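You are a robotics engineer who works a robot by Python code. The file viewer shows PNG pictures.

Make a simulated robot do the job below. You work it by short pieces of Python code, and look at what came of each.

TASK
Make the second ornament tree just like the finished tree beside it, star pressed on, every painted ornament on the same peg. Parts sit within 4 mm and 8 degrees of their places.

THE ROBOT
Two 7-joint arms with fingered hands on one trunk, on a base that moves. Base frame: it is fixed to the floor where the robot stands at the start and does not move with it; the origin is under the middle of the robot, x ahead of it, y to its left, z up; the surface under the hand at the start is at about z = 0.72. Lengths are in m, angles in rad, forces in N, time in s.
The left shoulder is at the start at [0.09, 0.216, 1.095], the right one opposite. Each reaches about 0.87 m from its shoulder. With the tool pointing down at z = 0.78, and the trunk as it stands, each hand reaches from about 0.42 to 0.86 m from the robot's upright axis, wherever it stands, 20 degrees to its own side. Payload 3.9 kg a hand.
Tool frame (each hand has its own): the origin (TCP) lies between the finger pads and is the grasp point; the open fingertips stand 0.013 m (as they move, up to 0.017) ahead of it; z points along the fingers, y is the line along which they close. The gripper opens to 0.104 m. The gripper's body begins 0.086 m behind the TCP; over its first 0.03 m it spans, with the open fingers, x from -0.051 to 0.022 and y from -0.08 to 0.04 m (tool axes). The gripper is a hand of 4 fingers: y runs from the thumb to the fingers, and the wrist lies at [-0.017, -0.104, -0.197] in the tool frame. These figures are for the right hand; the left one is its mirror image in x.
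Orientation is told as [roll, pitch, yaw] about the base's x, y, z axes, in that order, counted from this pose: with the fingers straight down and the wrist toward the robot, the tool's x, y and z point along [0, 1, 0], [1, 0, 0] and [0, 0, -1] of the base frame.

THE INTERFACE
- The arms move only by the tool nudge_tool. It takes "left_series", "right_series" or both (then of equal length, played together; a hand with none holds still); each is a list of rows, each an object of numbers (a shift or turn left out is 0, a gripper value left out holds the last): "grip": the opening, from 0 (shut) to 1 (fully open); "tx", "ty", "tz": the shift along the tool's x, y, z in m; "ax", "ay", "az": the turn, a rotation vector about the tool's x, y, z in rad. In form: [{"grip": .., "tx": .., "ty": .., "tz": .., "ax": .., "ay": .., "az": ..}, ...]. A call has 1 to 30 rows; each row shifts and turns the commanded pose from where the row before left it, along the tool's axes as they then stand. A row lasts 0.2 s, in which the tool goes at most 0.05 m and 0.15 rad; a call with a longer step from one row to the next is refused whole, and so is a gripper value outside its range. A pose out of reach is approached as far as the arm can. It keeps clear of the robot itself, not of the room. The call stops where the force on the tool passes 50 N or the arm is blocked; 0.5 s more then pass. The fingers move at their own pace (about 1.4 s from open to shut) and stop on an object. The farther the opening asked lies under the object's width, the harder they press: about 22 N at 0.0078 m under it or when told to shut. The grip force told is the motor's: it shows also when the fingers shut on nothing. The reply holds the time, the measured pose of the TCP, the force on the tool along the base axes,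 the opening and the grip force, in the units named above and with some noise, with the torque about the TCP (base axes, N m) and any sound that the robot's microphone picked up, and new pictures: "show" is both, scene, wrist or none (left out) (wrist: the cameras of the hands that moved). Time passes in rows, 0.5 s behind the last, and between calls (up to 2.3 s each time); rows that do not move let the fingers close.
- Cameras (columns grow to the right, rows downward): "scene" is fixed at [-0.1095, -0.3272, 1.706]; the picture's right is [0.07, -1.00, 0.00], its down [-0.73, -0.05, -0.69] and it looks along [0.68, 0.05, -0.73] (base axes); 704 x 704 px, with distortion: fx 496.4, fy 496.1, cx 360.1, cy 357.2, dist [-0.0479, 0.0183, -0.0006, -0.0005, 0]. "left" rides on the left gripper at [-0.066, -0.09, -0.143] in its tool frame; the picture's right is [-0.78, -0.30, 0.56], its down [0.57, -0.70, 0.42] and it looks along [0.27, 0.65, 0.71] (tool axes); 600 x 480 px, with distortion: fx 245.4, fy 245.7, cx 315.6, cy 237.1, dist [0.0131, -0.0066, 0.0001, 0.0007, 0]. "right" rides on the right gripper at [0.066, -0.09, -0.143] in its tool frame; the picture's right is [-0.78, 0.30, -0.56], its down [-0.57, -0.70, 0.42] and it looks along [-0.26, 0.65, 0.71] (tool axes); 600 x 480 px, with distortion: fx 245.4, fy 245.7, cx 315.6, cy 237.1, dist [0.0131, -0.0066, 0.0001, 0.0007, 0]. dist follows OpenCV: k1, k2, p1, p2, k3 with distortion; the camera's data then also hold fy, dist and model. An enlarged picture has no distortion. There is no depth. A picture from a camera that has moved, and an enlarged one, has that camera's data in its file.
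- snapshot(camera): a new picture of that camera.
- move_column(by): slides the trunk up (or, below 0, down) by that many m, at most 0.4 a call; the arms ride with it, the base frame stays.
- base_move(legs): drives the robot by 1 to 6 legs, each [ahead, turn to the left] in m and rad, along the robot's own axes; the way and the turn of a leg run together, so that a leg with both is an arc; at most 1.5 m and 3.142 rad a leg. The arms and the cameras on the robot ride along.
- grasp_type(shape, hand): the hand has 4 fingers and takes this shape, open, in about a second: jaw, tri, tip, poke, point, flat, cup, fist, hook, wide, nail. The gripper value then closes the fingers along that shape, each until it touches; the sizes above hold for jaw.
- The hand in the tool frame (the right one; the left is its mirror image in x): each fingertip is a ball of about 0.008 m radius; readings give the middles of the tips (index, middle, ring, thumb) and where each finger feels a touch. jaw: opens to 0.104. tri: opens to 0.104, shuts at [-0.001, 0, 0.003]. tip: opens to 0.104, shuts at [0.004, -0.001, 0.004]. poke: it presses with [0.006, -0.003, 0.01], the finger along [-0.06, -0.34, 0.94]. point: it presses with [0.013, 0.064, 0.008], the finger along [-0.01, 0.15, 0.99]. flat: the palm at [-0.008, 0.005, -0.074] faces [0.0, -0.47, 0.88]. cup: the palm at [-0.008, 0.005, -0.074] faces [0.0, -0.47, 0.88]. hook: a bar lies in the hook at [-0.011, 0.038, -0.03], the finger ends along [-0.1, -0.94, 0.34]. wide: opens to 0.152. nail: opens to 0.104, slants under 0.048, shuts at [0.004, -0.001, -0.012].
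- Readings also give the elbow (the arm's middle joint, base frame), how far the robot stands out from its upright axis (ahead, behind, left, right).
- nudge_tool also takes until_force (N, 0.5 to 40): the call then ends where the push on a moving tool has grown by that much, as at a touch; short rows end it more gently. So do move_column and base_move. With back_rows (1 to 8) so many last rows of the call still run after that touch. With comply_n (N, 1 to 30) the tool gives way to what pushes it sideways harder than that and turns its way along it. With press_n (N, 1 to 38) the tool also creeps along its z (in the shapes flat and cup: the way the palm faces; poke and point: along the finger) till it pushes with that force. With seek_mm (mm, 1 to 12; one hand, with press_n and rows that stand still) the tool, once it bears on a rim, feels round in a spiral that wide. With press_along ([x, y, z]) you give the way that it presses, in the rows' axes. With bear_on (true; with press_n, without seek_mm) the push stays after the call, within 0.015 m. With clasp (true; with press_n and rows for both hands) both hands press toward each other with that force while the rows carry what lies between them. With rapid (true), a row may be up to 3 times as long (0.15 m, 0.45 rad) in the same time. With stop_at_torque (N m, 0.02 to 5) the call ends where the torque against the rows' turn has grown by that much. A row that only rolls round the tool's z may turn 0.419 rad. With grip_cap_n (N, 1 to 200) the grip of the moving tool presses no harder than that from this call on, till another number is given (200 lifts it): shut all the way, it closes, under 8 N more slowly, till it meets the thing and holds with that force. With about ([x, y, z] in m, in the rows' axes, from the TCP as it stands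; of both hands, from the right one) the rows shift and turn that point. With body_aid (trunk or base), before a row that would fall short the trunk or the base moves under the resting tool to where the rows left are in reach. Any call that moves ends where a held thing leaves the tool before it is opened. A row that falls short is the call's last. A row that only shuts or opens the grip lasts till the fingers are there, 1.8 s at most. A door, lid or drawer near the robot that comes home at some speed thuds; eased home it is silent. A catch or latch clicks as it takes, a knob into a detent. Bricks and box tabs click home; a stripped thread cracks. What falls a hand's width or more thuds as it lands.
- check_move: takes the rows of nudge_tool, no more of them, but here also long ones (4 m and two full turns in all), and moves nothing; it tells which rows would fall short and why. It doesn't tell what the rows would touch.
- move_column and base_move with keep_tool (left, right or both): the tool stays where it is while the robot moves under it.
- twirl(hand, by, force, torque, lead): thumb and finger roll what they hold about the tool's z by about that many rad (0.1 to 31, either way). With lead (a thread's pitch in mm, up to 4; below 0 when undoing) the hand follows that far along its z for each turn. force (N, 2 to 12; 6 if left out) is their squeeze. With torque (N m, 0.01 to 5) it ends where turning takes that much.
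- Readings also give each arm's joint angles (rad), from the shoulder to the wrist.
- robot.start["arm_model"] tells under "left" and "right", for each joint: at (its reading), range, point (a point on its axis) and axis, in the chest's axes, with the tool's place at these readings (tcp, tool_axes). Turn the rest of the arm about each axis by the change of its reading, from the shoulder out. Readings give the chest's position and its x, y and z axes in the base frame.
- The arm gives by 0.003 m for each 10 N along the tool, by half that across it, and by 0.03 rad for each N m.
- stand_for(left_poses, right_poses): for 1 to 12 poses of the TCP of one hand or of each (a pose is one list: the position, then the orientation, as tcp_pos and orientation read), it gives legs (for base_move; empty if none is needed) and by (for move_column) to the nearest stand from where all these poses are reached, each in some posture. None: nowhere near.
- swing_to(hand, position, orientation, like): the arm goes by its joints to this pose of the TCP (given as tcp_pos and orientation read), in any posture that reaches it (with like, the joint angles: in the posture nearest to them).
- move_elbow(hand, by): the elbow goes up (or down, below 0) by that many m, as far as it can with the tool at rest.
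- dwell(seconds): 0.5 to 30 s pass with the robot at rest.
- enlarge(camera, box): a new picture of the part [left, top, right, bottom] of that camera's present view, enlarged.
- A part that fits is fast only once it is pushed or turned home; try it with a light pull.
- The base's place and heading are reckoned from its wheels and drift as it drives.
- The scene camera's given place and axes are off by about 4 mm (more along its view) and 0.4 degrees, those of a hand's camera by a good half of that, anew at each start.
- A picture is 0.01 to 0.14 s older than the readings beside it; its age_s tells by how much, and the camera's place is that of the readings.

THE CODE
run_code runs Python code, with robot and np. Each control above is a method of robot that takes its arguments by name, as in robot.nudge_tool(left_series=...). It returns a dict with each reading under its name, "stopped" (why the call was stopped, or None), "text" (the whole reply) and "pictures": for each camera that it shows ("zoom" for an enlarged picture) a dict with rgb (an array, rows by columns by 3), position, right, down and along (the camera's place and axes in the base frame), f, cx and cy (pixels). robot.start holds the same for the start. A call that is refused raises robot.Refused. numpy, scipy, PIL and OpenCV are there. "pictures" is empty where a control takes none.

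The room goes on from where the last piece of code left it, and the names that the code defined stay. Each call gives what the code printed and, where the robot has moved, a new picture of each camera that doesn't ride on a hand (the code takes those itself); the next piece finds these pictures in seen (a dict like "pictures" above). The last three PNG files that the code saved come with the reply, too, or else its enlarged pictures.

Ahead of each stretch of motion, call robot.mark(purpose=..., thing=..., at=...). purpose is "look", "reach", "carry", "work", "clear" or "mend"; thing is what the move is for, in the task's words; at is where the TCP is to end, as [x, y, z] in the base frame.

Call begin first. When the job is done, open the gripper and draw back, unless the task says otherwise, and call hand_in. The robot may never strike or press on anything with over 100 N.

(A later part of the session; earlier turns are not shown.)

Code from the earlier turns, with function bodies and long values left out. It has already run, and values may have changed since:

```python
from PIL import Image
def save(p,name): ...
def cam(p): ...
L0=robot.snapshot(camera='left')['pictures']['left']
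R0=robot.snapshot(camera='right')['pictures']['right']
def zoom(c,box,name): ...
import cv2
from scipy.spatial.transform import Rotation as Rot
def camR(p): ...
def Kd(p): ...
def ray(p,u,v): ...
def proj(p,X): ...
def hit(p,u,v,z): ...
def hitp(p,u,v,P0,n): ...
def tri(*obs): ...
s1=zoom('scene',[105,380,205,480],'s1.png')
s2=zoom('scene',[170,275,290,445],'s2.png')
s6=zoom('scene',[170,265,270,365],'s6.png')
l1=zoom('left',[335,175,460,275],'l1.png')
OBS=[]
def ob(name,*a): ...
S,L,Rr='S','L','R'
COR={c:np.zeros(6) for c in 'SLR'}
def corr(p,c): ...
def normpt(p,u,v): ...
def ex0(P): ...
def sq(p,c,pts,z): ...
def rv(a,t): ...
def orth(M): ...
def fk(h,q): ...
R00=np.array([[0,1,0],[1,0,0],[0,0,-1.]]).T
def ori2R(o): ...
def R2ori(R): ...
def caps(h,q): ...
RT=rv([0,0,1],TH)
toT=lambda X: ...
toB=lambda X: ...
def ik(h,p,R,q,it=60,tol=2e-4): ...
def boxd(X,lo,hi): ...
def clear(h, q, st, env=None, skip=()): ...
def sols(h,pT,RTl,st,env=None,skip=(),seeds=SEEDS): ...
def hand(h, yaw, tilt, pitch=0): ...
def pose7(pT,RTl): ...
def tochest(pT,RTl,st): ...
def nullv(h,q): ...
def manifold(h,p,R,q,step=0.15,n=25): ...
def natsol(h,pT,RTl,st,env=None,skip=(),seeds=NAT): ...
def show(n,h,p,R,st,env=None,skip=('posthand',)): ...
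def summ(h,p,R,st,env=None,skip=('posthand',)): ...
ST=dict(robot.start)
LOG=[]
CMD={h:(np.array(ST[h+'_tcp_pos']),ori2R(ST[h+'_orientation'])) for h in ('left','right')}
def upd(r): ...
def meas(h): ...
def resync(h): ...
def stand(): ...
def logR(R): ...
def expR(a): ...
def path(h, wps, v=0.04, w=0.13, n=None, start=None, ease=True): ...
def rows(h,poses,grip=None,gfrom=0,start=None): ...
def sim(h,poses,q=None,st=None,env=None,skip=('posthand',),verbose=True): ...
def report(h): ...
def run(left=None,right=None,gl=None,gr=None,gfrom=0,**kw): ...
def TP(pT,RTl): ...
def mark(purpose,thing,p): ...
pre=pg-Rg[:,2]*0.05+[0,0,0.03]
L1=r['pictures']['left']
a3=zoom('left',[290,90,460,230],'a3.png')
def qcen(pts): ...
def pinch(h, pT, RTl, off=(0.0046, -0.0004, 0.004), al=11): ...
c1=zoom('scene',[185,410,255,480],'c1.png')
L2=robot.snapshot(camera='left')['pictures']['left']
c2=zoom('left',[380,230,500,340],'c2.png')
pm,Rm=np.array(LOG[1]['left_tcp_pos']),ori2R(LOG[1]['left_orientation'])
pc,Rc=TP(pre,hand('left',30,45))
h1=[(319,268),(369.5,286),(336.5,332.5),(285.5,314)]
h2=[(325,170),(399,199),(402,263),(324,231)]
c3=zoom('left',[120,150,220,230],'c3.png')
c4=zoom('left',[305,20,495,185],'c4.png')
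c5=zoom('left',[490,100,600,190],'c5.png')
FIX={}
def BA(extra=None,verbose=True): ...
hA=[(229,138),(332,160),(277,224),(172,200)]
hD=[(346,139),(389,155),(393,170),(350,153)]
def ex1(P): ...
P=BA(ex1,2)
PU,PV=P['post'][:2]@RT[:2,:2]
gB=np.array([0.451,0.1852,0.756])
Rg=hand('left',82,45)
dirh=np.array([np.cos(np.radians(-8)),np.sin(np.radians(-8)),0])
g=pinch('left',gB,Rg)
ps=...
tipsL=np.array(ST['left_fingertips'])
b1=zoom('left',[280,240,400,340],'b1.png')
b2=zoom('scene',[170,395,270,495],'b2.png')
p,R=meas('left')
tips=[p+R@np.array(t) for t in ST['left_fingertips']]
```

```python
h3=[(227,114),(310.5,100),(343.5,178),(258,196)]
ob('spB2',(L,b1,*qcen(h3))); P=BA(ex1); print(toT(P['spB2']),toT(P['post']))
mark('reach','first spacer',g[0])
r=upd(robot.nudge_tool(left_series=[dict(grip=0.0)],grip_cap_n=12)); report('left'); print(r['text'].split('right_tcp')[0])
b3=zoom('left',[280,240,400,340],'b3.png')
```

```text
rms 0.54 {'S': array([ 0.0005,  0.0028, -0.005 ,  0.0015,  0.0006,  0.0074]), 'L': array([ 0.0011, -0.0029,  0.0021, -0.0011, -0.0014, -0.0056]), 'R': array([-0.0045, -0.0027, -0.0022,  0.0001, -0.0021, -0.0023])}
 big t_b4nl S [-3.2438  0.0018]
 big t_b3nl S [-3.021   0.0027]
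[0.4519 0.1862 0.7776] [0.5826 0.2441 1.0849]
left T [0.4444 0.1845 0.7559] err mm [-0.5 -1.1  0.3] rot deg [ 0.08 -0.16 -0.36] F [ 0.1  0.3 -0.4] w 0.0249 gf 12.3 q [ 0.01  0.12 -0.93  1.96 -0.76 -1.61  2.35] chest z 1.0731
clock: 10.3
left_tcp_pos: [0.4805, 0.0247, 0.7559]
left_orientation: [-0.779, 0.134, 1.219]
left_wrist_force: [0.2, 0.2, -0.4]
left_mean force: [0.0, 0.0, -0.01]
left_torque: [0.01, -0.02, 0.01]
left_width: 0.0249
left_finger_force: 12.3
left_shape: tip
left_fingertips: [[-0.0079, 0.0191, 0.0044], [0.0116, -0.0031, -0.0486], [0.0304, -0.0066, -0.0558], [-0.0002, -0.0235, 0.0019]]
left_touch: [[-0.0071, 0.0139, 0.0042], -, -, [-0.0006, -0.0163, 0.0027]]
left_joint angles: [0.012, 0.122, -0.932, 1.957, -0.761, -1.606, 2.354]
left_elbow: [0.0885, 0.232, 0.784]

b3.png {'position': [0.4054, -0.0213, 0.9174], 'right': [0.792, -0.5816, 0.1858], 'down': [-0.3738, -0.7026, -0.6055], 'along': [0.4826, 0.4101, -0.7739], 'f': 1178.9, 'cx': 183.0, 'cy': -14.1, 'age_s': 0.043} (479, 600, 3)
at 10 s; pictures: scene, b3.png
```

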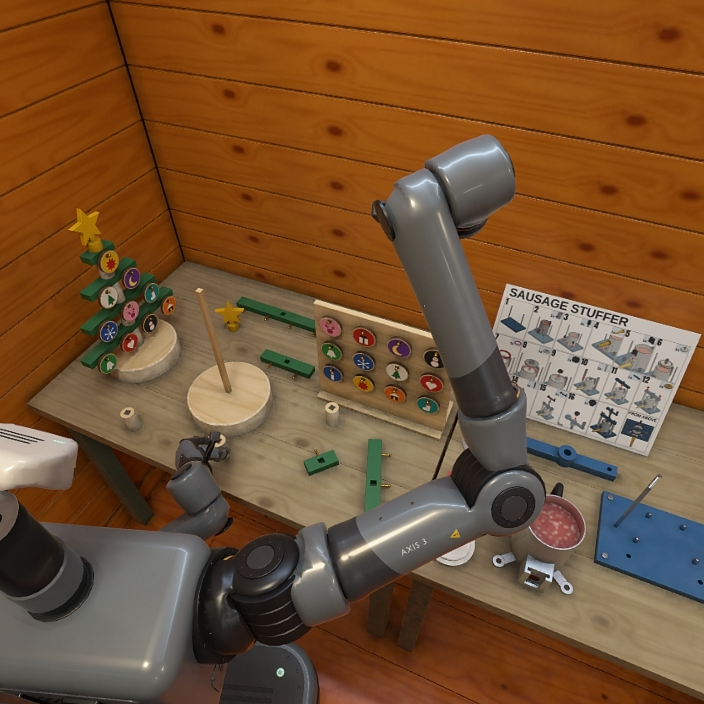

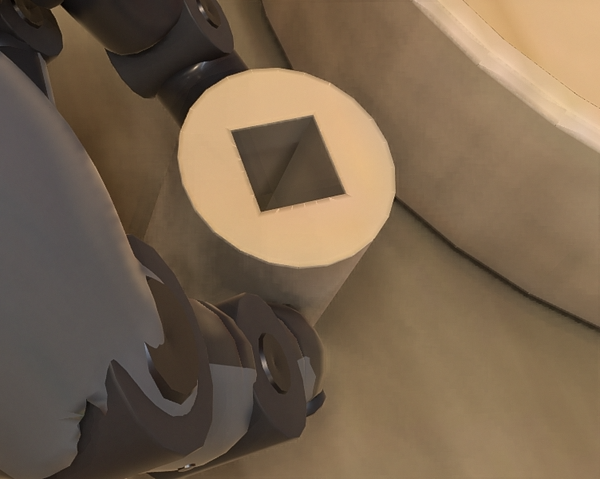

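```python
from scipy.ndimage import gaussian_filter, map_coordinates
def pj(p,X):
    R=camR(p); Xc=(np.asarray(X)-p['position'])@R
    if 'dist' in p: return proj(p,X)
    return Xc[:,:2]/Xc[:,2:]*p['f']+[p['cx'],p['cy']]
def line(a,b,n,m=0.12):
    t=np.linspace(m,1-m,n)[:,None]; a=np.array(a,float);b=np.array(b,float); return a+(b-a)*t,np.tile((b-a)/np.linalg.norm(b-a),(n,1))
def arc(c,e1,e2,r,a0,a1,n):
    t=np.linspace(a0,a1,n,endpoint=False)[:,None]+(a1-a0)/n/2; return c+r*(np.cos(t)*e1+np.sin(t)*e2),-np.sin(t)*e1+np.cos(t)*e2
def cat(E): return np.concatenate([e[0] for e in E]),np.concatenate([e[1] for e in E])
def efit(model,x0,sig,views,rng_=(14,8,5,3,3),name=None,thr=3.0,px=0.7):
    # model(x,cam position)->(points,tangents) ; views: corrected pictures (optional 'mask': True = ignore)
    x=np.array(x0,float); x0=x.copy(); sig=np.array(sig,float); ims=[gaussian_filter(v['rgb'].astype(float),(1.0,1.0,0)) for v in views]
    for k in rng_:
        M=[]
        for v,im in zip(views,ims):
            X,T=model(x,v['position']); u=pj(v,X); t=pj(v,X+1e-4*T)-u; t/=np.linalg.norm(t,axis=1)[:,None]+1e-12; nn=np.c_[-t[:,1],t[:,0]]
            s=np.arange(-k-1,k+1.01,0.5); prof=0
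            for o in (-2,0,2):
                Q=u[:,None,:]+s[None,:,None]*nn[:,None,:]+o*t[:,None,:]
                prof=prof+np.stack([map_coordinates(im[:,:,c],[Q[...,1],Q[...,0]],order=1,mode='nearest') for c in range(3)],-1)/3
            gm=np.linalg.norm(prof[:,3:-1]-prof[:,1:-3],axis=-1); sc=s[2:-2]
            j=(gm*np.exp(-0.5*(sc/(1.2*k))**2)).argmax(1); jj=np.clip(j,1,len(sc)-2); ar=np.arange(len(j))
            a,b,c=gm[ar,jj-1],gm[ar,jj],gm[ar,jj+1]; den=a-2*b+c; d=sc[jj]+0.5*np.clip(0.5*(a-c)/np.where(np.abs(den)<1e-6,-1e-6,den),-1,1)
            H,W=im.shape[:2]; ok=(b>thr)&(j==jj)&(u[:,0]>4)&(u[:,0]<W-4)&(u[:,1]>4)&(u[:,1]<H-4)
            if v.get('mask') is not None:
                ui=np.clip(u.round().astype(int),0,[W-1,H-1]); ok&=~v['mask'][ui[:,1],ui[:,0]]
            M.append((u+d[:,None]*nn,nn,ok))
        def res(y):
            return np.concatenate([(((pj(v,model(y,v['position'])[0])-e)*nn).sum(1))[ok]/px for v,(e,nn,ok) in zip(views,M)])
        for it in range(4):
            f=res(x); J=np.array([(res(x+1e-6*e)-f)/1e-6 for e in np.eye(len(x))]).T
            c_=max(1.2,k/3/px) if it<2 else max(1.2,k/6/px); w=1/(1+(f/c_)**2)
            A=J.T@(J*w[:,None])+np.diag(1/sig**2); x=x-np.linalg.solve(A,J.T@(w*f)+(x-x0)/sig**2)
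    f=res(x); sd=np.sqrt(np.diag(np.linalg.inv(A)))
    if name:
        outs=[]
        for v,(e,nn,ok) in zip(views,M):
            im=v['rgb'].copy(); u=pj(v,model(x,v['position'])[0]); good=ok&(np.abs(((u-e)*nn).sum(1))<1.5)
            for a,gd in zip(u,good): cv2.circle(im,(int(round(a[0]*8)),int(round(a[1]*8))),10,(0,255,255) if gd else (255,0,0),-1,cv2.LINE_AA,3)
            outs.append(im)
        H=max(o.shape[0] for o in outs); Image.fromarray(np.concatenate([np.pad(o,((0,H-o.shape[0]),(0,0),(0,0))) for o in outs],1)).save(name)
    return x,sd,(int((np.abs(f*px)<1.5).sum()),len(f))
def pose6(x): return toB(x[:3]),RT@expR([x[3],x[4],0])@rv([0,0,1],x[5])   # table-frame position, tilts about u,v, yaw
SPR,SPH,HOLE=0.0157,0.056,0.0134
def m_spacer(x,c,top=True,bottom=True):
    p,R=pose6(x); r=x[6] if len(x)>6 else SPR; H=x[7] if len(x)>7 else SPH; a=(x[8] if len(x)>8 else HOLE)/2; e1,e2,e3=R.T; E=[]
    d=c-p; dz=d@e3; dh=d-dz*e3; D=np.linalg.norm(dh); f1=dh/D; f2=np.cross(e3,f1); th=np.arccos(r/D)
    E.append(arc(p,f1,f2,r,0,2*np.pi,48))
    cs=[p+a*(sx*e1+sy*e2) for sx,sy in((1,1),(-1,1),(-1,-1),(1,-1))]
    E+=[line(cs[i],cs[(i+1)%4],7) for i in range(4)]
    for s in (1,-1):
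        q=p+r*(np.cos(th)*f1+s*np.sin(th)*f2); E.append(line(q,q-H*e3,24,0.06))
    if bottom: E.append(arc(p-H*e3,f1,f2,r,-th*0.9,th*0.9,20))
    return cat(E)
x,sd,n=efit(m_spacer,[*toT(P['spB2']),0,0,np.radians(1.6),SPR,SPH,HOLE],[.003]*3+[1e-5,1e-5,.1,.002,.003,.002],[corr(c1,S),corr(c2,L)],name='f1.png'); print(x,sd,n)
SPR,SPH,HOLE=x[6:9]
for pic in (b1,b3):
    y,sd,n=efit(m_spacer,x[:6],[.003]*3+[.05,.05,.1],[corr(pic,L)],rng_=(25,14,8,5,3,3),name='f2.png'); print(y[:3],np.degrees(y[3:]),sd,n)
```

```text
[ 0.4519  0.1863  0.7774 -0.      0.      0.0245  0.0159  0.0557  0.0131] [0.     0.     0.     0.     0.     0.0072 0.     0.0001 0.    ] (241, 274)
[0.451  0.1854 0.7795] [ 0.1246 -0.1149  1.3228] [0.0001 0.0001 0.0001 0.0016 0.0017 0.0064] (115, 118)
[0.4504 0.1829 0.7797] [ 0.5287 -0.6619  0.8762] [0.     0.0001 0.0001 0.0011 0.0011 0.0062] (113, 117)
at 10 s; pictures: f1.png, f2.png
```

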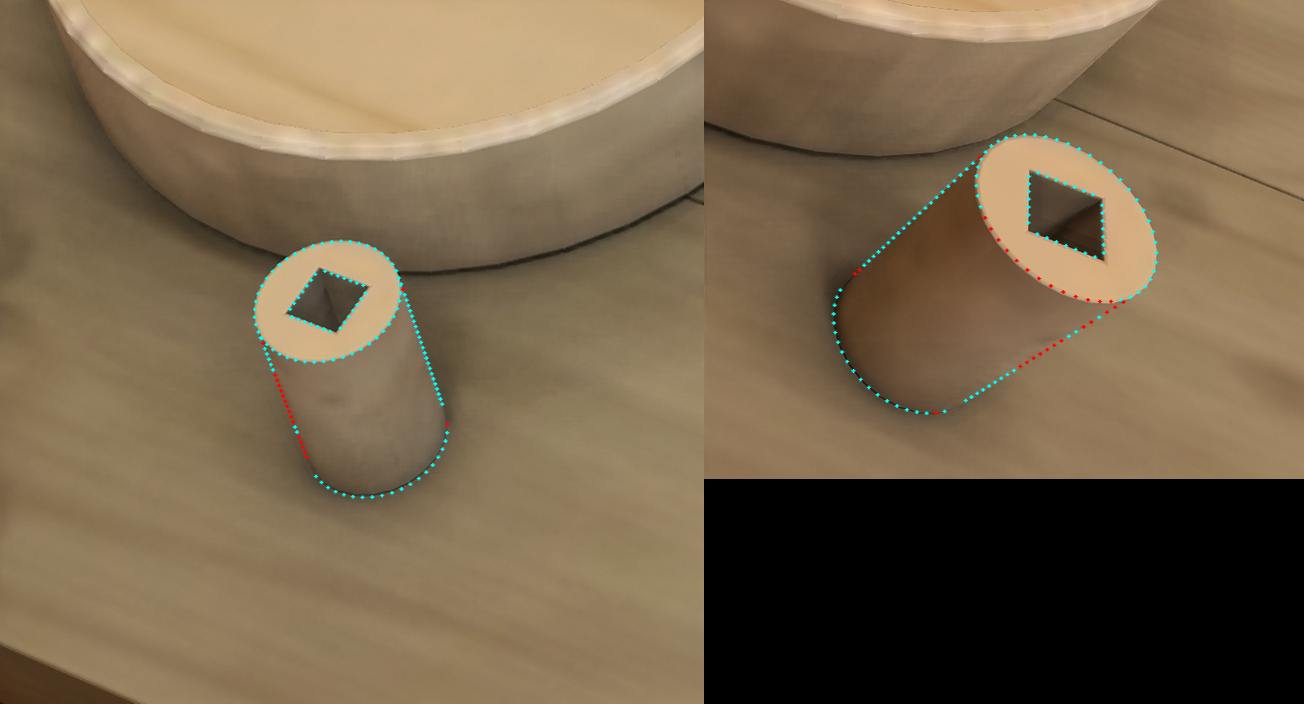

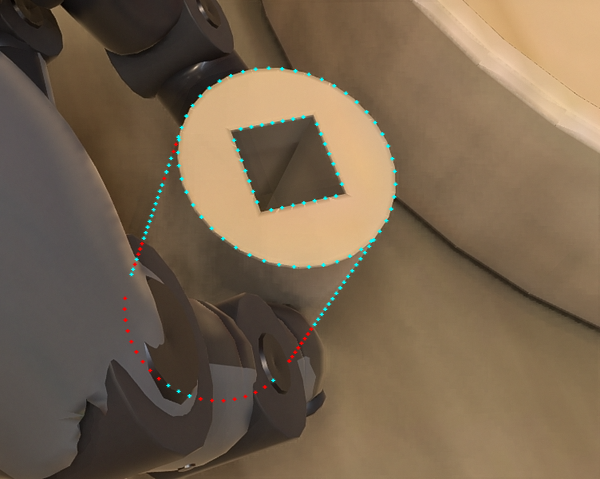

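```python
PW=0.012
def m_post(x,c,L_=0.31,top=True,z0=0.0):
    p,R=pose6(x); a=(x[6] if len(x)>6 else PW)/2; e1,e2,e3=R.T; E=[]
    cs=[p+a*(sx*e1+sy*e2) for sx,sy in((1,1),(-1,1),(-1,-1),(1,-1))]
    if top: E+=[line(cs[i],cs[(i+1)%4],6,0.2) for i in range(4)]
    d=(c-p)[:2]; nrm=np.array([-d[1],d[0]]); sd_=[(q-c)[:2]@nrm/np.linalg.norm((q-c)[:2]) for q in cs]
    for i in (int(np.argmin(sd_)),int(np.argmax(sd_))): E.append(line(cs[i]-z0*e3,cs[i]-L_*e3,int(max(10,(L_-z0)/0.004)),0.02))
    return cat(E)
xp,sd,n=efit(m_post,[*toT(P['post']),0,0,np.radians(-0.8),PW],[.003]*3+[.01,.01,.05,.001],[corr(s6,S),corr(l1,L),corr(c4,L),corr(a3,L),corr(s2,S)],rng_=(8,5,3,3),name='f1.png'); print(xp[:3],np.degrees(xp[3:6]),xp[6],sd,n)
def inhand(h,x):
    p,R=meas(h); po,Ro=pose6(x); return R.T@(po-p),R.T@Ro
def toolfor(ih,x):
    po,Ro=pose6(x); R=Ro@ih[1].T; return po-R@ih[0],R
IH=inhand('left',[0.4513,0.1838,0.7776,*np.radians([0.4,-0.55,0.95])])
yw=xp[5]-np.pi/2; ztop=xp[2]+SPH
W=lambda u,v,z,yaw:toolfor(IH,[u,v,z,0,0,yaw])
ps=path('left',[W(0.45,0.186,0.82,0),W(0.47,0.26,1.0,yw*0.55),W(xp[0]-0.012,xp[1]+0.045,ztop+0.015,yw)],v=0.04,w=0.12); qs=sim('left',ps)
print(robot.check_move(left_series=rows('left',ps))['text'])
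ps2=path('left',[W(xp[0],xp[1],ztop+0.012,yw),W(xp[0],xp[1],0.77+SPH,yw)],start=ps[-1],v=0.02); sim('left',ps2,q=qs[-1])
show('lo','left',toT(ps2[-1][0]),RT.T@ps2[-1][1],stand()); show('hi','left',toT(ps2[1][0]),RT.T@ps2[1][1],stand())
```

```text
[0.5823 0.2446 1.0848] [ 0.0318 -0.0081  2.2187] 0.011281308616942761 [0.0001 0.0001 0.0001 0.0003 0.0004 0.0044 0.    ] (529, 544)
  sim left 16 rows; worst (np.float64(-0.02), 'fore0', 'self', 0) end q [ 1.2   0.33  0.14  1.43  1.06 -1.91  0.71] elbow z 1.02
every row is in reach
left fingertips at the last pose, as now bent (base frame): [[0.652, 0.073, 1.135], [0.65, 0.126, 1.162], [0.652, 0.146, 1.155], [0.614, 0.092, 1.136]]
  sim left 21 rows; worst (np.float64(0.051), 'palm', 'base', 20) end q [ 0.59  0.14 -0.08  1.5   0.87 -1.44  0.37] elbow z 0.85
   lo best 0.051 ('palm', 'base') ez 0.89 | mid 0.051 ('palm', 'base') ez 0.96 [ 0.84  0.81 -0.82  1.56  1.53 -0.86  0.61] | n 19 ok 19
   hi best 0.119 ('flange', 'm4') ez 1.01 | mid 0.119 ('flange', 'm4') ez 1.10 [ 1.32  0.9  -0.56  1.48  1.74 -1.36  0.85] | n 15 ok 15
at 10 s; pictures: scene
```

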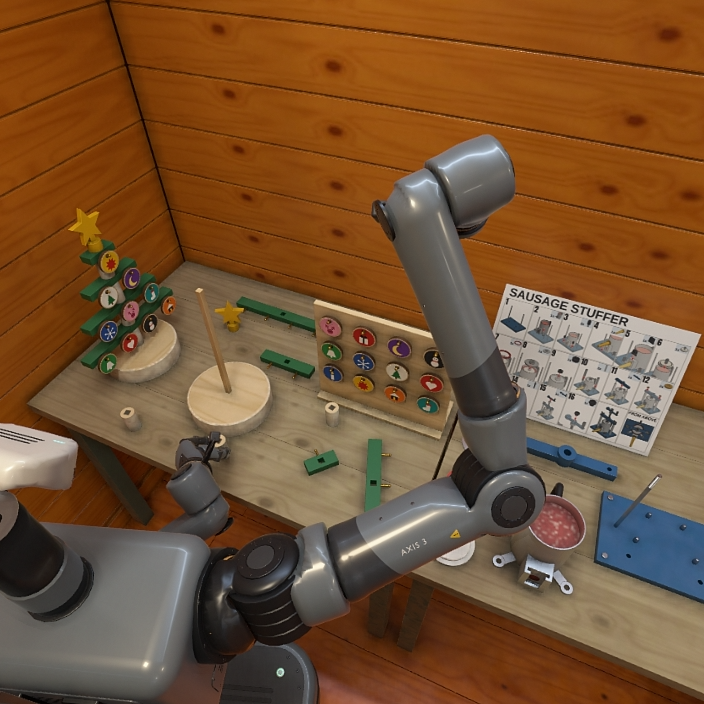

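```python
yw=np.radians(0.7-90)
ps=path('left',[W(0.45,0.186,0.82,0),W(0.47,0.26,1.0,yw*0.55),W(xp[0]-0.012,xp[1]+0.04,ztop+0.012,yw)],v=0.04,w=0.12)
mark('carry','first spacer',ps[-1][0])
r=run(left=ps+[ps[-1]]); print(ST['left_fingertips'],ST['left_touch'])
def box_around(c,pts,m=20,cid=None):
    p=corr(robot.snapshot(camera=c)['pictures'][c],{'scene':S,'left':L,'right':Rr}[c]); u=proj(p,pts); lo=u.min(0)-m; hi=u.max(0)+m
    H,W_=p['rgb'].shape[:2]; return [float(max(0,lo[0])),float(max(0,lo[1])),float(min(W_,hi[0])),float(min(H,hi[1]))]
def look(c,ptsT,m=20,name=None):
    z=robot.enlarge(camera=c,box=[int(round(v)) for v in box_around(c,toB(np.array(ptsT)),m)])['pictures']['zoom']
    if name: save(z,name)
    return z
def objnow(h,ih):
    p,R=meas(h); po=toT(p+R@ih[0]); Ro=RT.T@R@ih[1]; yaw=np.arctan2(Ro[1,0],Ro[0,0]); t=logR(Ro@rv([0,0,1],-yaw)); return np.array([*po,t[0],t[1],yaw+t[2]])
xs=objnow('left',IH); print(xs[:3],np.degrees(xs[3:]))
d1=look('left',[xs[:3],xs[:3]-[0,0,SPH],xp[:3],xp[:3]-[0,0,0.05]],35,'d1.png')
d2=look('scene',[xs[:3],xs[:3]-[0,0,SPH],xp[:3],xp[:3]-[0,0,0.05]],25,'d2.png')
```

```text
left T [0.5706 0.2888 1.1335] err mm [-0.3 -2.9  2.6] rot deg [ 0.2   0.28 -0.15] F [ 0.9 -0.4  0. ] w 0.0239 gf 11.9 q [ 1.18  0.49 -0.03  1.44  1.28 -1.78  0.76] chest z 1.0728
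["left joints allow a turn about the tool's z of: [1.396, -1.396]"]
[[-0.0079, 0.0191, 0.0044], [0.0108, -0.0016, -0.0571], [0.0305, -0.0042, -0.0641], [0.0, -0.0218, 0.0026]] [[-0.0075, 0.0139, 0.0044], None, None, [-0.0009, -0.0156, 0.0033]]
[0.5701 0.2816 1.1551] [  0.1956   0.2797 -89.4514]
at 14 s; pictures: scene, d1.png, d2.png
```

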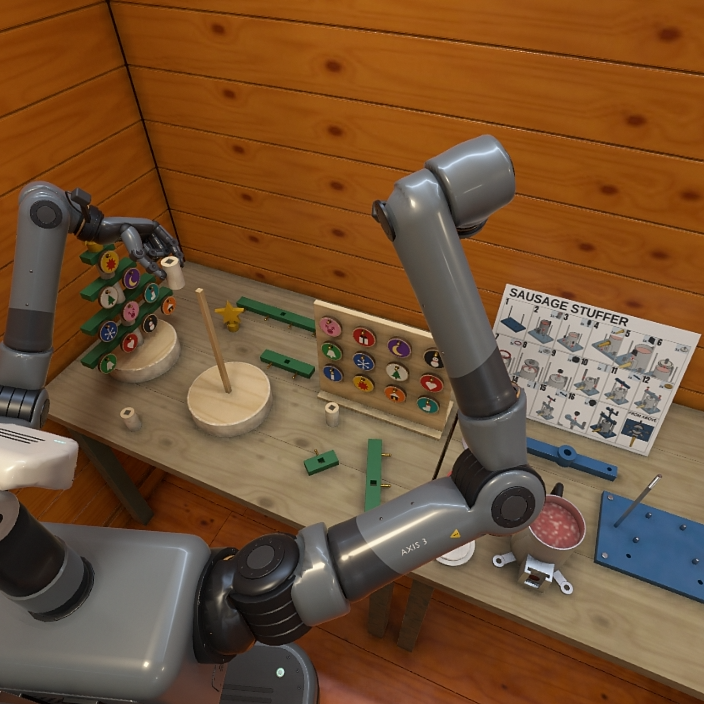

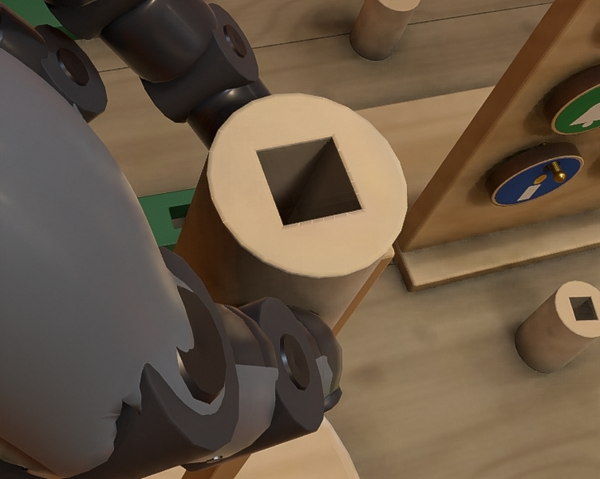

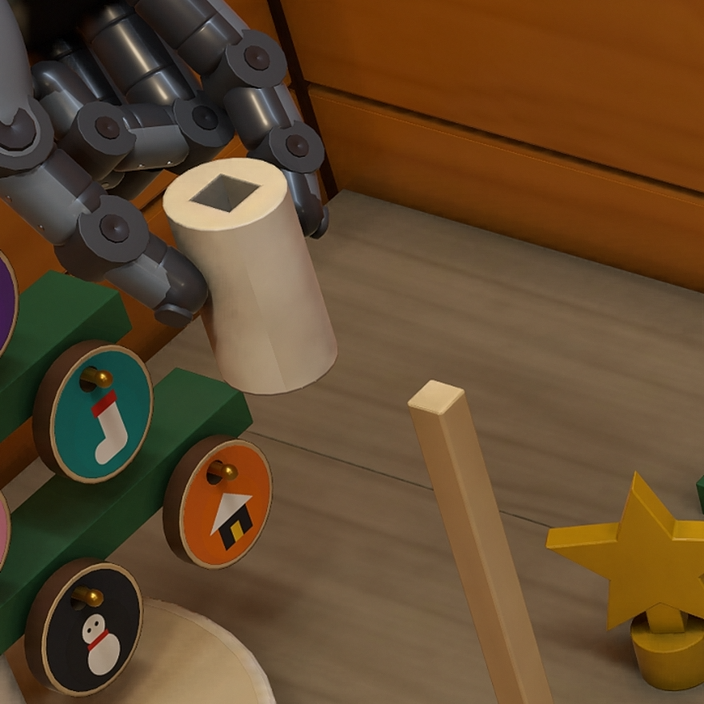

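```python
def pr(t,x,n=''): print(t,np.round(x[:3],4),np.round(np.degrees(x[3:6]),2),np.round(x[6:],4),n)
for nm,vs in (('L',[corr(d1,L)]),('S',[corr(d2,S)]),('both',[corr(d1,L),corr(d2,S)])):
    y,sd,n=efit(m_spacer,xs,[.003]*3+[.03,.03,.1],vs,rng_=(20,12,8,5,3,3),name='f3.png'); pr(nm,y,n)
ys=y
x2,sd,n=efit(m_post,xp,[.002]*3+[.001,.001,.05,.001],[corr(d2,S),corr(l1,L)],rng_=(8,5,3,3),name='f4.png'); pr('post',x2,n)
print(pj(corr(d1,L),m_post(xp,d1['position'])[0])[[0,5,6,11,12,17,18,23]])
e1_=zoom('scene',[185,275,215,305],'e1.png')
```

```text
L [0.5672 0.2822 1.1536] [  0.33  -0.04 -89.54] [] (110, 120)
S [0.5679 0.2827 1.1518] [  1.21  -0.67 -89.55] [] (132, 138)
both [0.5674 0.2819 1.1528] [  0.77   0.1  -89.52] [] (225, 254)
post [0.5824 0.2445 1.0848] [ 0.08  0.04 -2.2 ] [0.0112] (167, 186)
[[335.6052 231.2228]
 [347.4478 258.717 ]
 [360.6337 265.6238]
 [387.7715 258.3922]
 [392.52   246.8668]
 [380.2059 219.9611]
 [367.3986 213.3521]
 [340.7324 219.995 ]]
e1.png {'position': [-0.1095, -0.3272, 1.706], 'right': [0.0669, -0.9978, 0.0], 'down': [-0.7266, -0.0488, -0.6853], 'along': [0.6838, 0.0459, -0.7283], 'f': 7470.1, 'cx': 2773.7, 'cy': 1368.9, 'age_s': 0.068} (704, 704, 3)
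at 14 s; pictures: f3.png, f4.png, e1.png
```

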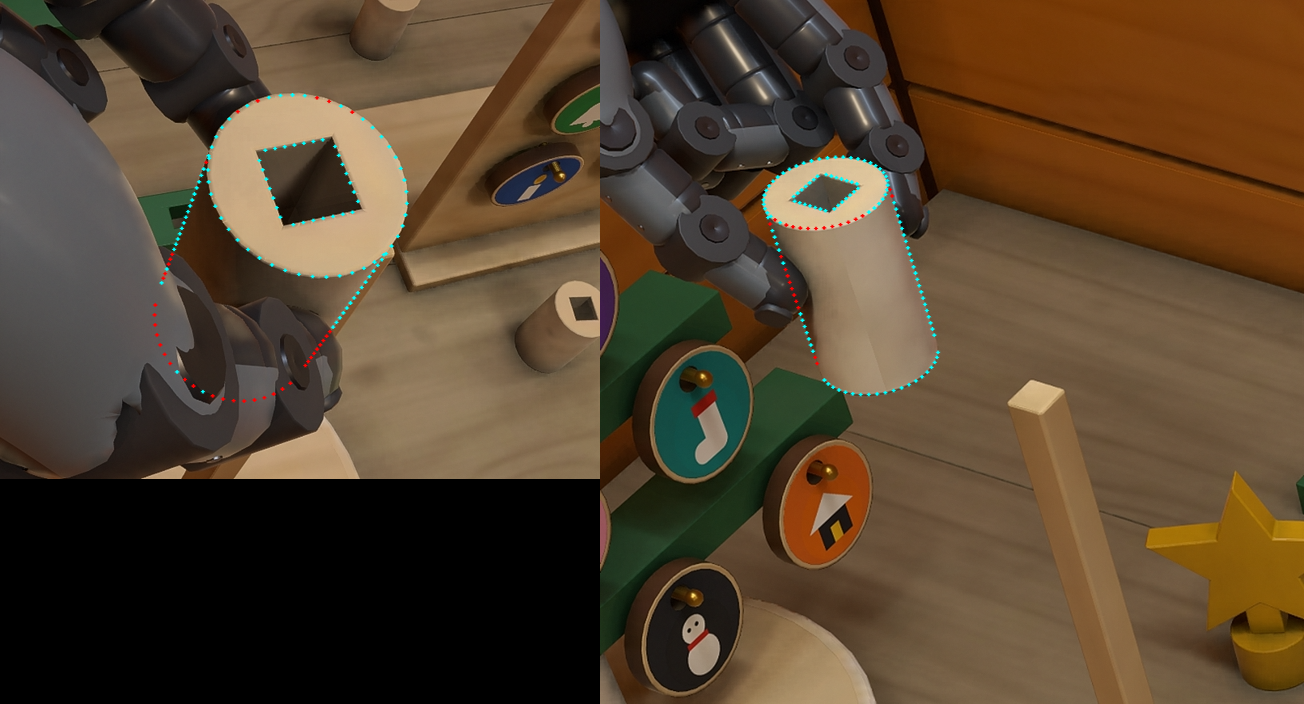

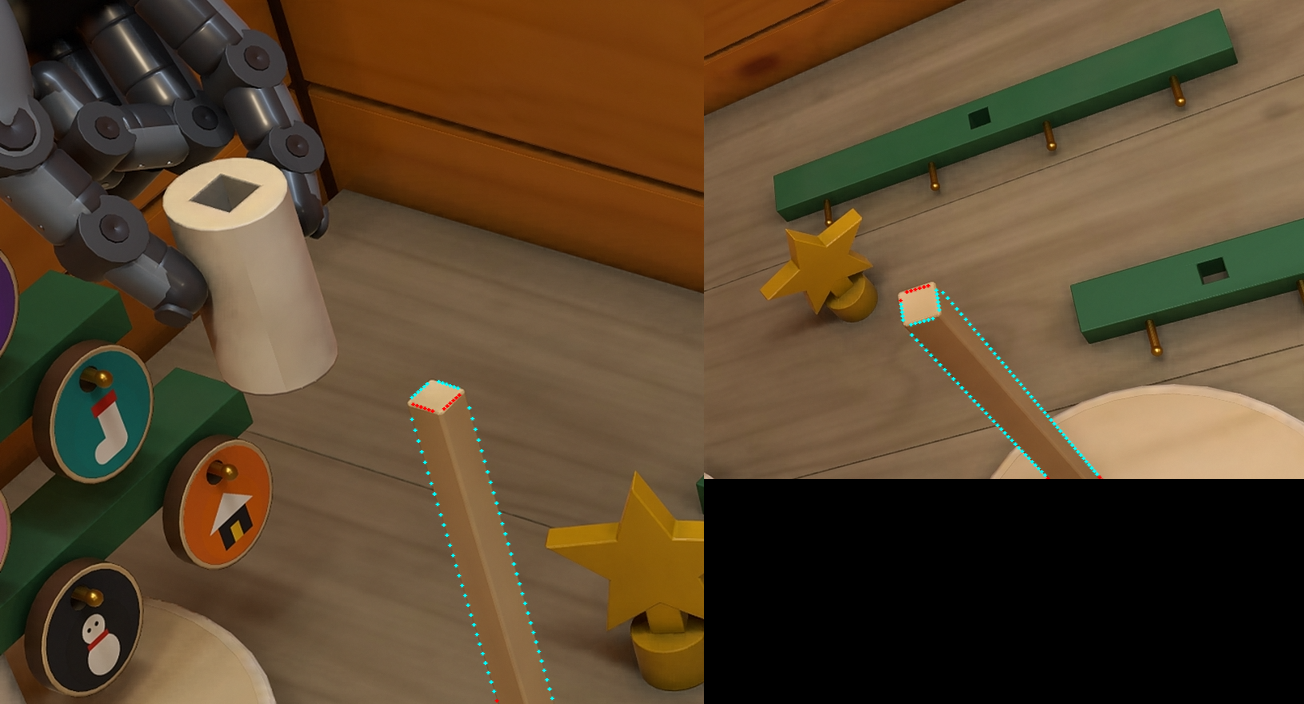

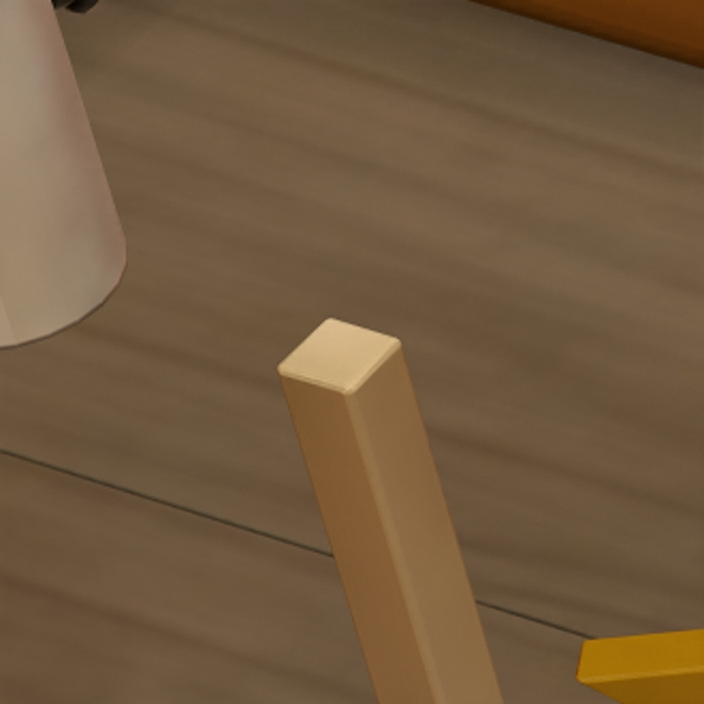

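```python
r=robot.snapshot(camera='left'); print(r['text'], r.keys())
def mount(pic,d,h):
    p,R=np.array(d[h+'_tcp_pos']),ori2R(d[h+'_orientation']); return R.T@(pic['position']-p),R.T@camR(pic)
for pic,d in ((L0,robot.start),(L1,LOG[1]),(L2,LOG[2]),(b1,LOG[3]),(b3,LOG[4]),(d1,LOG[5]),(r['pictures']['left'],LOG[5])):
    a,b=mount(pic,d,'left'); print(a,logR(b),pic['age_s'],d['clock'])
print(cam(d1))
```

```text
taken dict_keys(['stopped', 'text', 'taken', 'pictures'])
[-0.0659 -0.0912 -0.1441] [-0.6303 -0.82   -2.4389] 0.048 0.0
[-0.0652 -0.0906 -0.1445] [-0.6306 -0.82   -2.4413] 0.021 4.5
[-0.0643 -0.0905 -0.1422] [-0.631  -0.8193 -2.4389] 0.039 6.2
[-0.0671 -0.0897 -0.1458] [-0.6302 -0.8208 -2.44  ] 0.035 8.8
[-0.0671 -0.09   -0.1457] [-0.6299 -0.8227 -2.4394] 0.043 10.3
[-0.0643 -0.092  -0.1432] [-0.6267 -0.8231 -2.4403] 0.028 14.0
[-0.0643 -0.092  -0.1432] [-0.6267 -0.8231 -2.4403] 0.028 14.0
{'position': [0.5878, 0.1546, 1.2931], 'right': [-0.5859, -0.7902, 0.1792], 'down': [-0.7044, 0.3874, -0.5949], 'along': [0.4006, -0.4748, -0.7836], 'f': 1091.6, 'cx': 211.5, 'cy': 18.2, 'age_s': 0.028}
at 14 s; pictures: none, as the robot has not moved
```

```python
for pic,d in ((L0,robot.start),(L1,LOG[1]),(L2,LOG[2]),(b1,LOG[3]),(b3,LOG[4]),(d1,LOG[5])):
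    p,R=np.array(d['left_tcp_pos']),ori2R(d['left_orientation']); pc=pic['position']-R@np.array([-0.066,-0.09,-0.143])
    pf,Rf,_,_=fk('left',np.array(d['left_joint angles'])); A=np.array(d['chest axes']).T; pf=A@pf+d['chest position']
    print('read',toT(p),'cam-read',toT(pc-p)*1000,'fk-read',toT(pf-p)*1000,'fk-cam',toT(pf-pc)*1000,np.degrees(logR(A@Rf@R.T)).round(2))
print([ (d['right_tcp_pos'],d['robot x, y, heading']) for d in LOG])
```

```text
read [0.469  0.2494 1.2361] cam-read [-1.1432 -0.266   1.0661] fk-read [-0.3299 -1.2974  1.8575] fk-cam [ 0.8133 -1.0314  0.7915] [-0.05 -0.04 -0.01]
read [0.4013 0.2998 0.8138] cam-read [-1.3767  1.1133  0.4927] fk-read [-0.9045  1.3569  0.0865] fk-cam [ 0.4722  0.2436 -0.4062] [0.03 0.09 0.08]
read [0.4126 0.2752 0.759 ] cam-read [-0.9857  0.0753 -1.7188] fk-read [-0.7421 -0.3415 -1.7646] fk-cam [ 0.2437 -0.4167 -0.0458] [ 0.13  0.13 -0.01]
read [0.4446 0.1844 0.7556] cam-read [-1.1198  0.624   2.7125] fk-read [ 0.185  -0.396   1.3551] fk-cam [ 1.3049 -1.0199 -1.3574] [ 0.01  0.04 -0.1 ]
read [0.4444 0.1845 0.7559] cam-read [-1.1457  0.3531  2.6733] fk-read [0.0687 0.5083 1.1085] fk-cam [ 1.2144  0.1552 -1.5648] [0.1  0.06 0.08]
read [0.5706 0.2888 1.1335] cam-read [-2.0736  1.4162 -0.7238] fk-read [-0.3899  0.4568 -1.1231] fk-cam [ 1.6837 -0.9594 -0.3994] [-0.19  0.02  0.03]
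[([0.4701, -0.3931, 1.2686], [0.0001, 0.0016, 0.002]), ([0.4702, -0.3932, 1.2684], [0.0001, 0.0016, 0.002]), ([0.4703, -0.3931, 1.2684], [0.0001, 0.0016, 0.002]), ([0.4704, -0.3933, 1.2683], [0.0001, 0.0016, 0.002]), ([0.4704, -0.3933, 1.2683], [0.0001, 0.0016, 0.002]), ([0.4706, -0.3933, 1.2682], [0.0001, 0.0016, 0.002])]
at 14 s; pictures: none, as the robot has not moved
```

```python
print('post yaw',sq(e1_,S,[(277,369),(331,317),(402,341),(349,395)],1.0848)[1]+19.6)
MNT={'left':(np.array([-0.066,-0.09,-0.143]),expR([-0.6300,-0.8210,-2.4397])),'right':(np.array([0.066,-0.09,-0.143]),mount(R0,robot.start,'right')[1])}
def picpose(h,pic):
    R=camR(pic)@MNT[h][1].T; return np.array(pic['position'])-R@MNT[h][0],R
_mc={}
def meas(h):
    k=(h,len(LOG))
    if k not in _mc: _mc[k]=picpose(h,robot.snapshot(camera=h)['pictures'][h])
    return _mc[k]
def shifted(h,xnow,xt):
    # commanded pose that takes the held thing from pose xnow to pose xt
    p0,R0_=pose6(xnow); p1,R1=pose6(xt); pm,Rm=meas(h); D=R1@R0_.T; pt=p1+D@(pm-p0); Rt=D@Rm
    pc,Rc=CMD[h]; return pc+Rc@Rm.T@(pt-pm),Rc@Rm.T@Rt
def resync(h): CMD[h]=meas(h)
resync('left'); resync('right')
xs=np.array([0.5678,0.2818,1.152,*np.radians([0.5,0.0,-89.5])]); IH=inhand('left',xs)
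POST=np.array([0.5824,0.2445,1.0848]); PYAW=np.radians(-0.8); PU,PV=POST[:2]
xt=np.array([PU,PV,POST[2]+SPH+0.004,0,0,PYAW-np.pi/2])
ps=path('left',[toolfor(IH,xt+[0,0.004,0.003,0,0,0]),toolfor(IH,xt)],v=0.015)
mark('carry','first spacer',ps[-1][0]); r=run(left=ps+[ps[-1]])
xs=objnow('left',IH); pr('kin',xs)
d1=look('left',[xs[:3],xs[:3]-[0,0,SPH]],35); d2=look('scene',[xs[:3],POST-[0,0,0.04]],22)
y,sd,n=efit(m_spacer,xs,[.001]*3+[.01,.01,.05],[corr(d1,L),corr(d2,S)],rng_=(8,5,3,3),name='f3.png'); pr('both',y,n)
bot=lambda x,H:toT(pose6(x)[0]-H*pose6(x)[1][:,2]); print('bottom-post mm',(bot(y,SPH)-POST)*1000)
```

```text
post yaw -0.6999999999999993
left T [0.5836 0.2538 1.1251] err mm [ 0.2  1.4 -0.4] rot deg [-0.37 -0.41 -0.13] F [ 0.4 -0.3 -1.3] w 0.0239 gf 11.6 q [ 1.19  0.43 -0.08  1.43  1.25 -1.73  0.78] chest z 1.0728
["left joints allow a turn about the tool's z of: [1.396, -1.396]"]
kin [0.5824 0.2461 1.1442] [ -0.38  -0.41 -90.93] [] 
both [0.5824 0.2456 1.1439] [  0.21  -0.52 -90.68] [] (201, 255)
bottom-post mm [0.5594 1.3311 3.3209]
at 16 s; pictures: scene, f3.png
```

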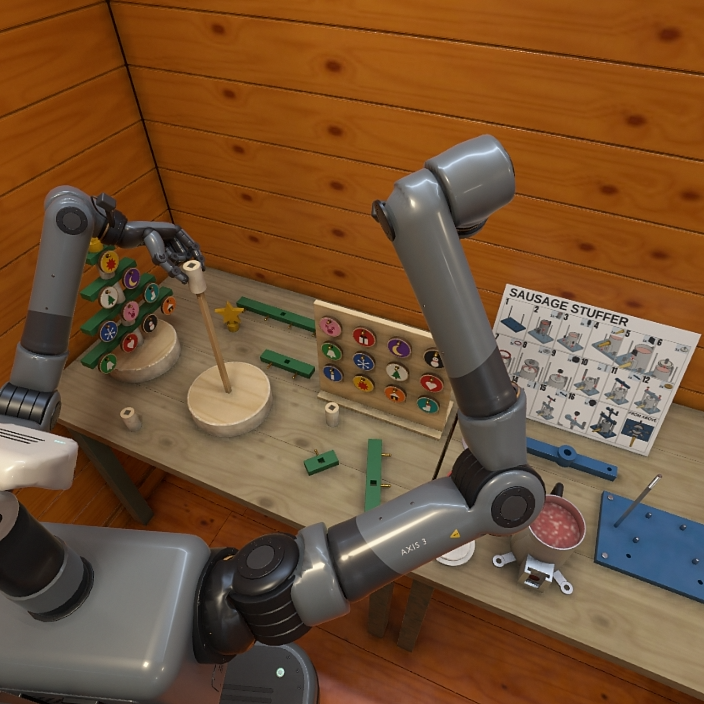

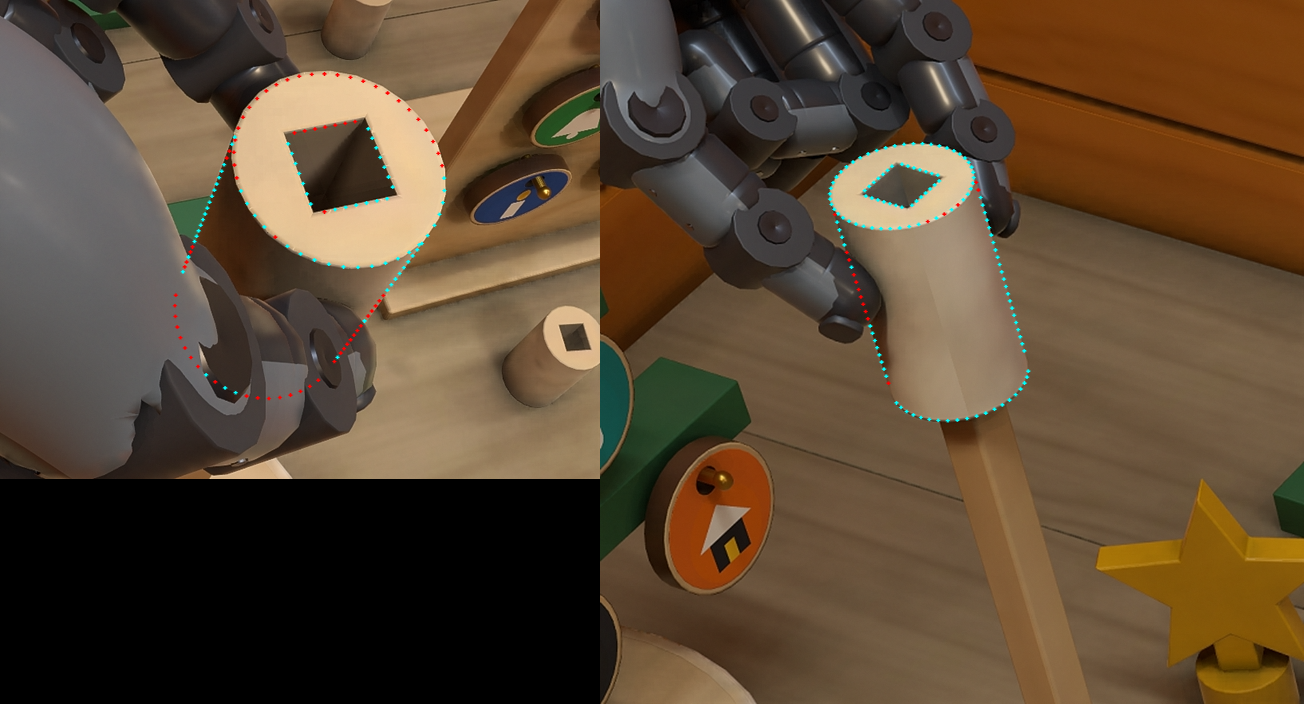

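```python
def off(h,dT,start=None):
    p,R=start or CMD[h]; return (p+toB(np.array(dT,float)),R)
ps=[off('left',[-0.0005,-0.0013,0]),off('left',[-0.0005,-0.0013,-0.002])]+[off('left',[-0.0005,-0.0013,-0.002-0.004*i]) for i in range(1,5)]
mark('carry','first spacer',ps[-1][0]); r=run(left=ps,until_force=3)
xs=objnow('left',IH); pr('kin',xs)
d1=look('left',[xs[:3],xs[:3]-[0,0,SPH]],35); d2=look('scene',[xs[:3],POST-[0,0,0.05]],22)
y,sd,n=efit(m_spacer,xs,[.002]*3+[.02,.02,.05],[corr(d1,L),corr(d2,S)],rng_=(12,8,5,3,3),name='f3.png'); pr('both',y,n); print('bottom-post mm',(bot(y,SPH)-POST)*1000)
```

```text
left T [0.583  0.2533 1.1077] err mm [0.  2.3 0.2] rot deg [-0.12 -0.34  0.06] F [-0.3 -0.7 -0.8] w 0.0239 gf 12.4 q [ 1.15  0.43 -0.08  1.46  1.24 -1.72  0.77] chest z 1.0728
["left joints allow a turn about the tool's z of: [1.396, -1.571]"]
kin [0.5818 0.2455 1.1268] [ -0.12  -0.34 -90.74] [] 
both [0.5818 0.2452 1.127 ] [  0.11  -0.96 -90.71] [] (219, 255)
bottom-post mm [  0.3839   0.7744 -13.5733]
at 17 s; pictures: scene, f3.png
```

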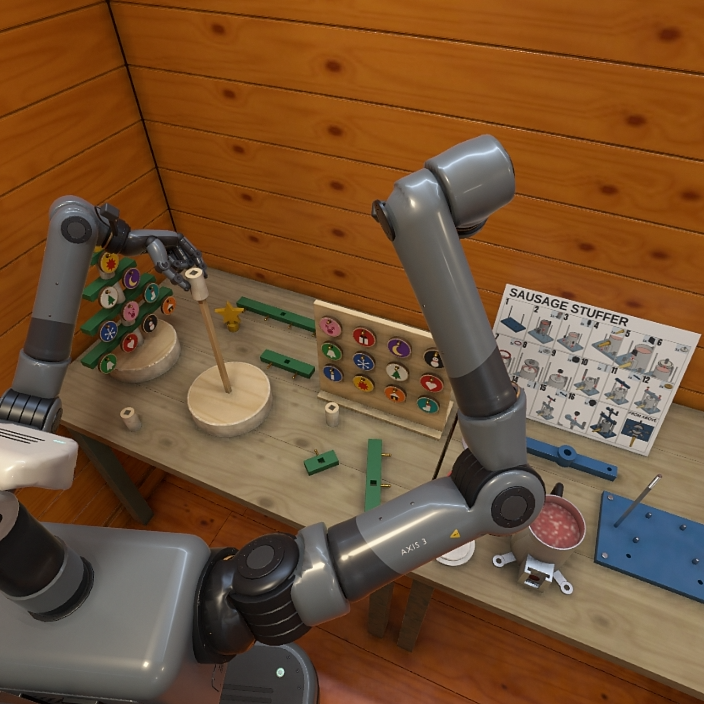

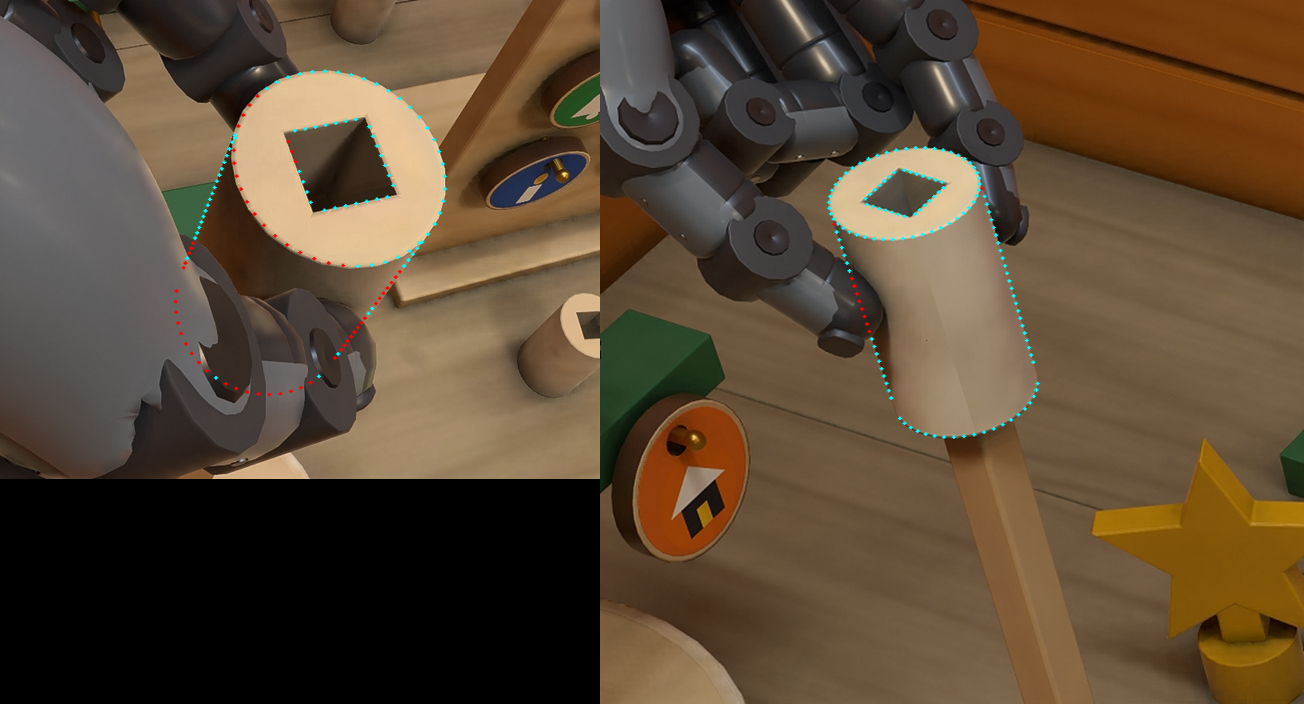

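```python
Rread=ori2R(LOG[5]['left_orientation']); Rold=expR(-toB(np.radians([0.2,0.28,-0.15])))@Rread; Rm5=_mc[('left',6)][1]
CMD['left']=(meas('left')[0],Rold@Rm5.T@CMD['left'][1]); report('left')
CMD['right']=(meas('right')[0],R00.copy())
zbase=hitp(corr(a3,L),322,416,toB([PU-0.006,PV,0]),toB([1,0,0]))[2]; print('foot top',zbase)
dz=(zbase+SPH+0.008)-y[2]
ps=path('left',[off('left',[0,-0.0005,dz])],v=0.018); sim('left',ps)
mark('carry','first spacer',ps[-1][0]); r=run(left=ps)
xs=objnow('left',IH); pr('kin',xs)
d1=look('left',[xs[:3],xs[:3]-[0,0,SPH]],60); d2=look('scene',[xs[:3],xs[:3]-[0,0,SPH]],30)
y,sd,n=efit(m_spacer,xs,[.002]*3+[.02,.02,.05],[corr(d1,L),corr(d2,S)],rng_=(12,8,5,3,3),name='f3.png'); pr('both',y,n)
```

```text
left T [0.583  0.2533 1.1077] err mm [0. 0. 0.] rot deg [-0.07 -0.12 -0.07] F [-0.3 -0.7 -0.8] w 0.0239 gf 12.4 q [ 1.15  0.43 -0.08  1.46  1.24 -1.72  0.77] chest z 1.0728
foot top 0.7724622066878692
  sim left 18 rows; worst (np.float64(0.064), 'palm', 'base', 17) end q [ 0.63  0.33 -0.23  1.49  1.09 -1.36  0.42] elbow z 0.87
left T [0.5839 0.2515 0.8156] err mm [ 1.  -1.3 -1.3] rot deg [-0.15 -0.2  -0.03] F [1.8 0.5 1.1] w 0.0234 gf 12.2 q [ 0.64  0.32 -0.23  1.48  1.09 -1.35  0.42] chest z 1.0728
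["left joints allow a turn about the tool's z of: [1.047, -1.92]"]
kin [0.5828 0.2437 0.8347] [ -0.19  -0.43 -90.7 ] [] 
both [0.5823 0.2439 0.8358] [  0.53   0.15 -90.01] [] (169, 216)
at 21 s; pictures: scene, f3.png
```

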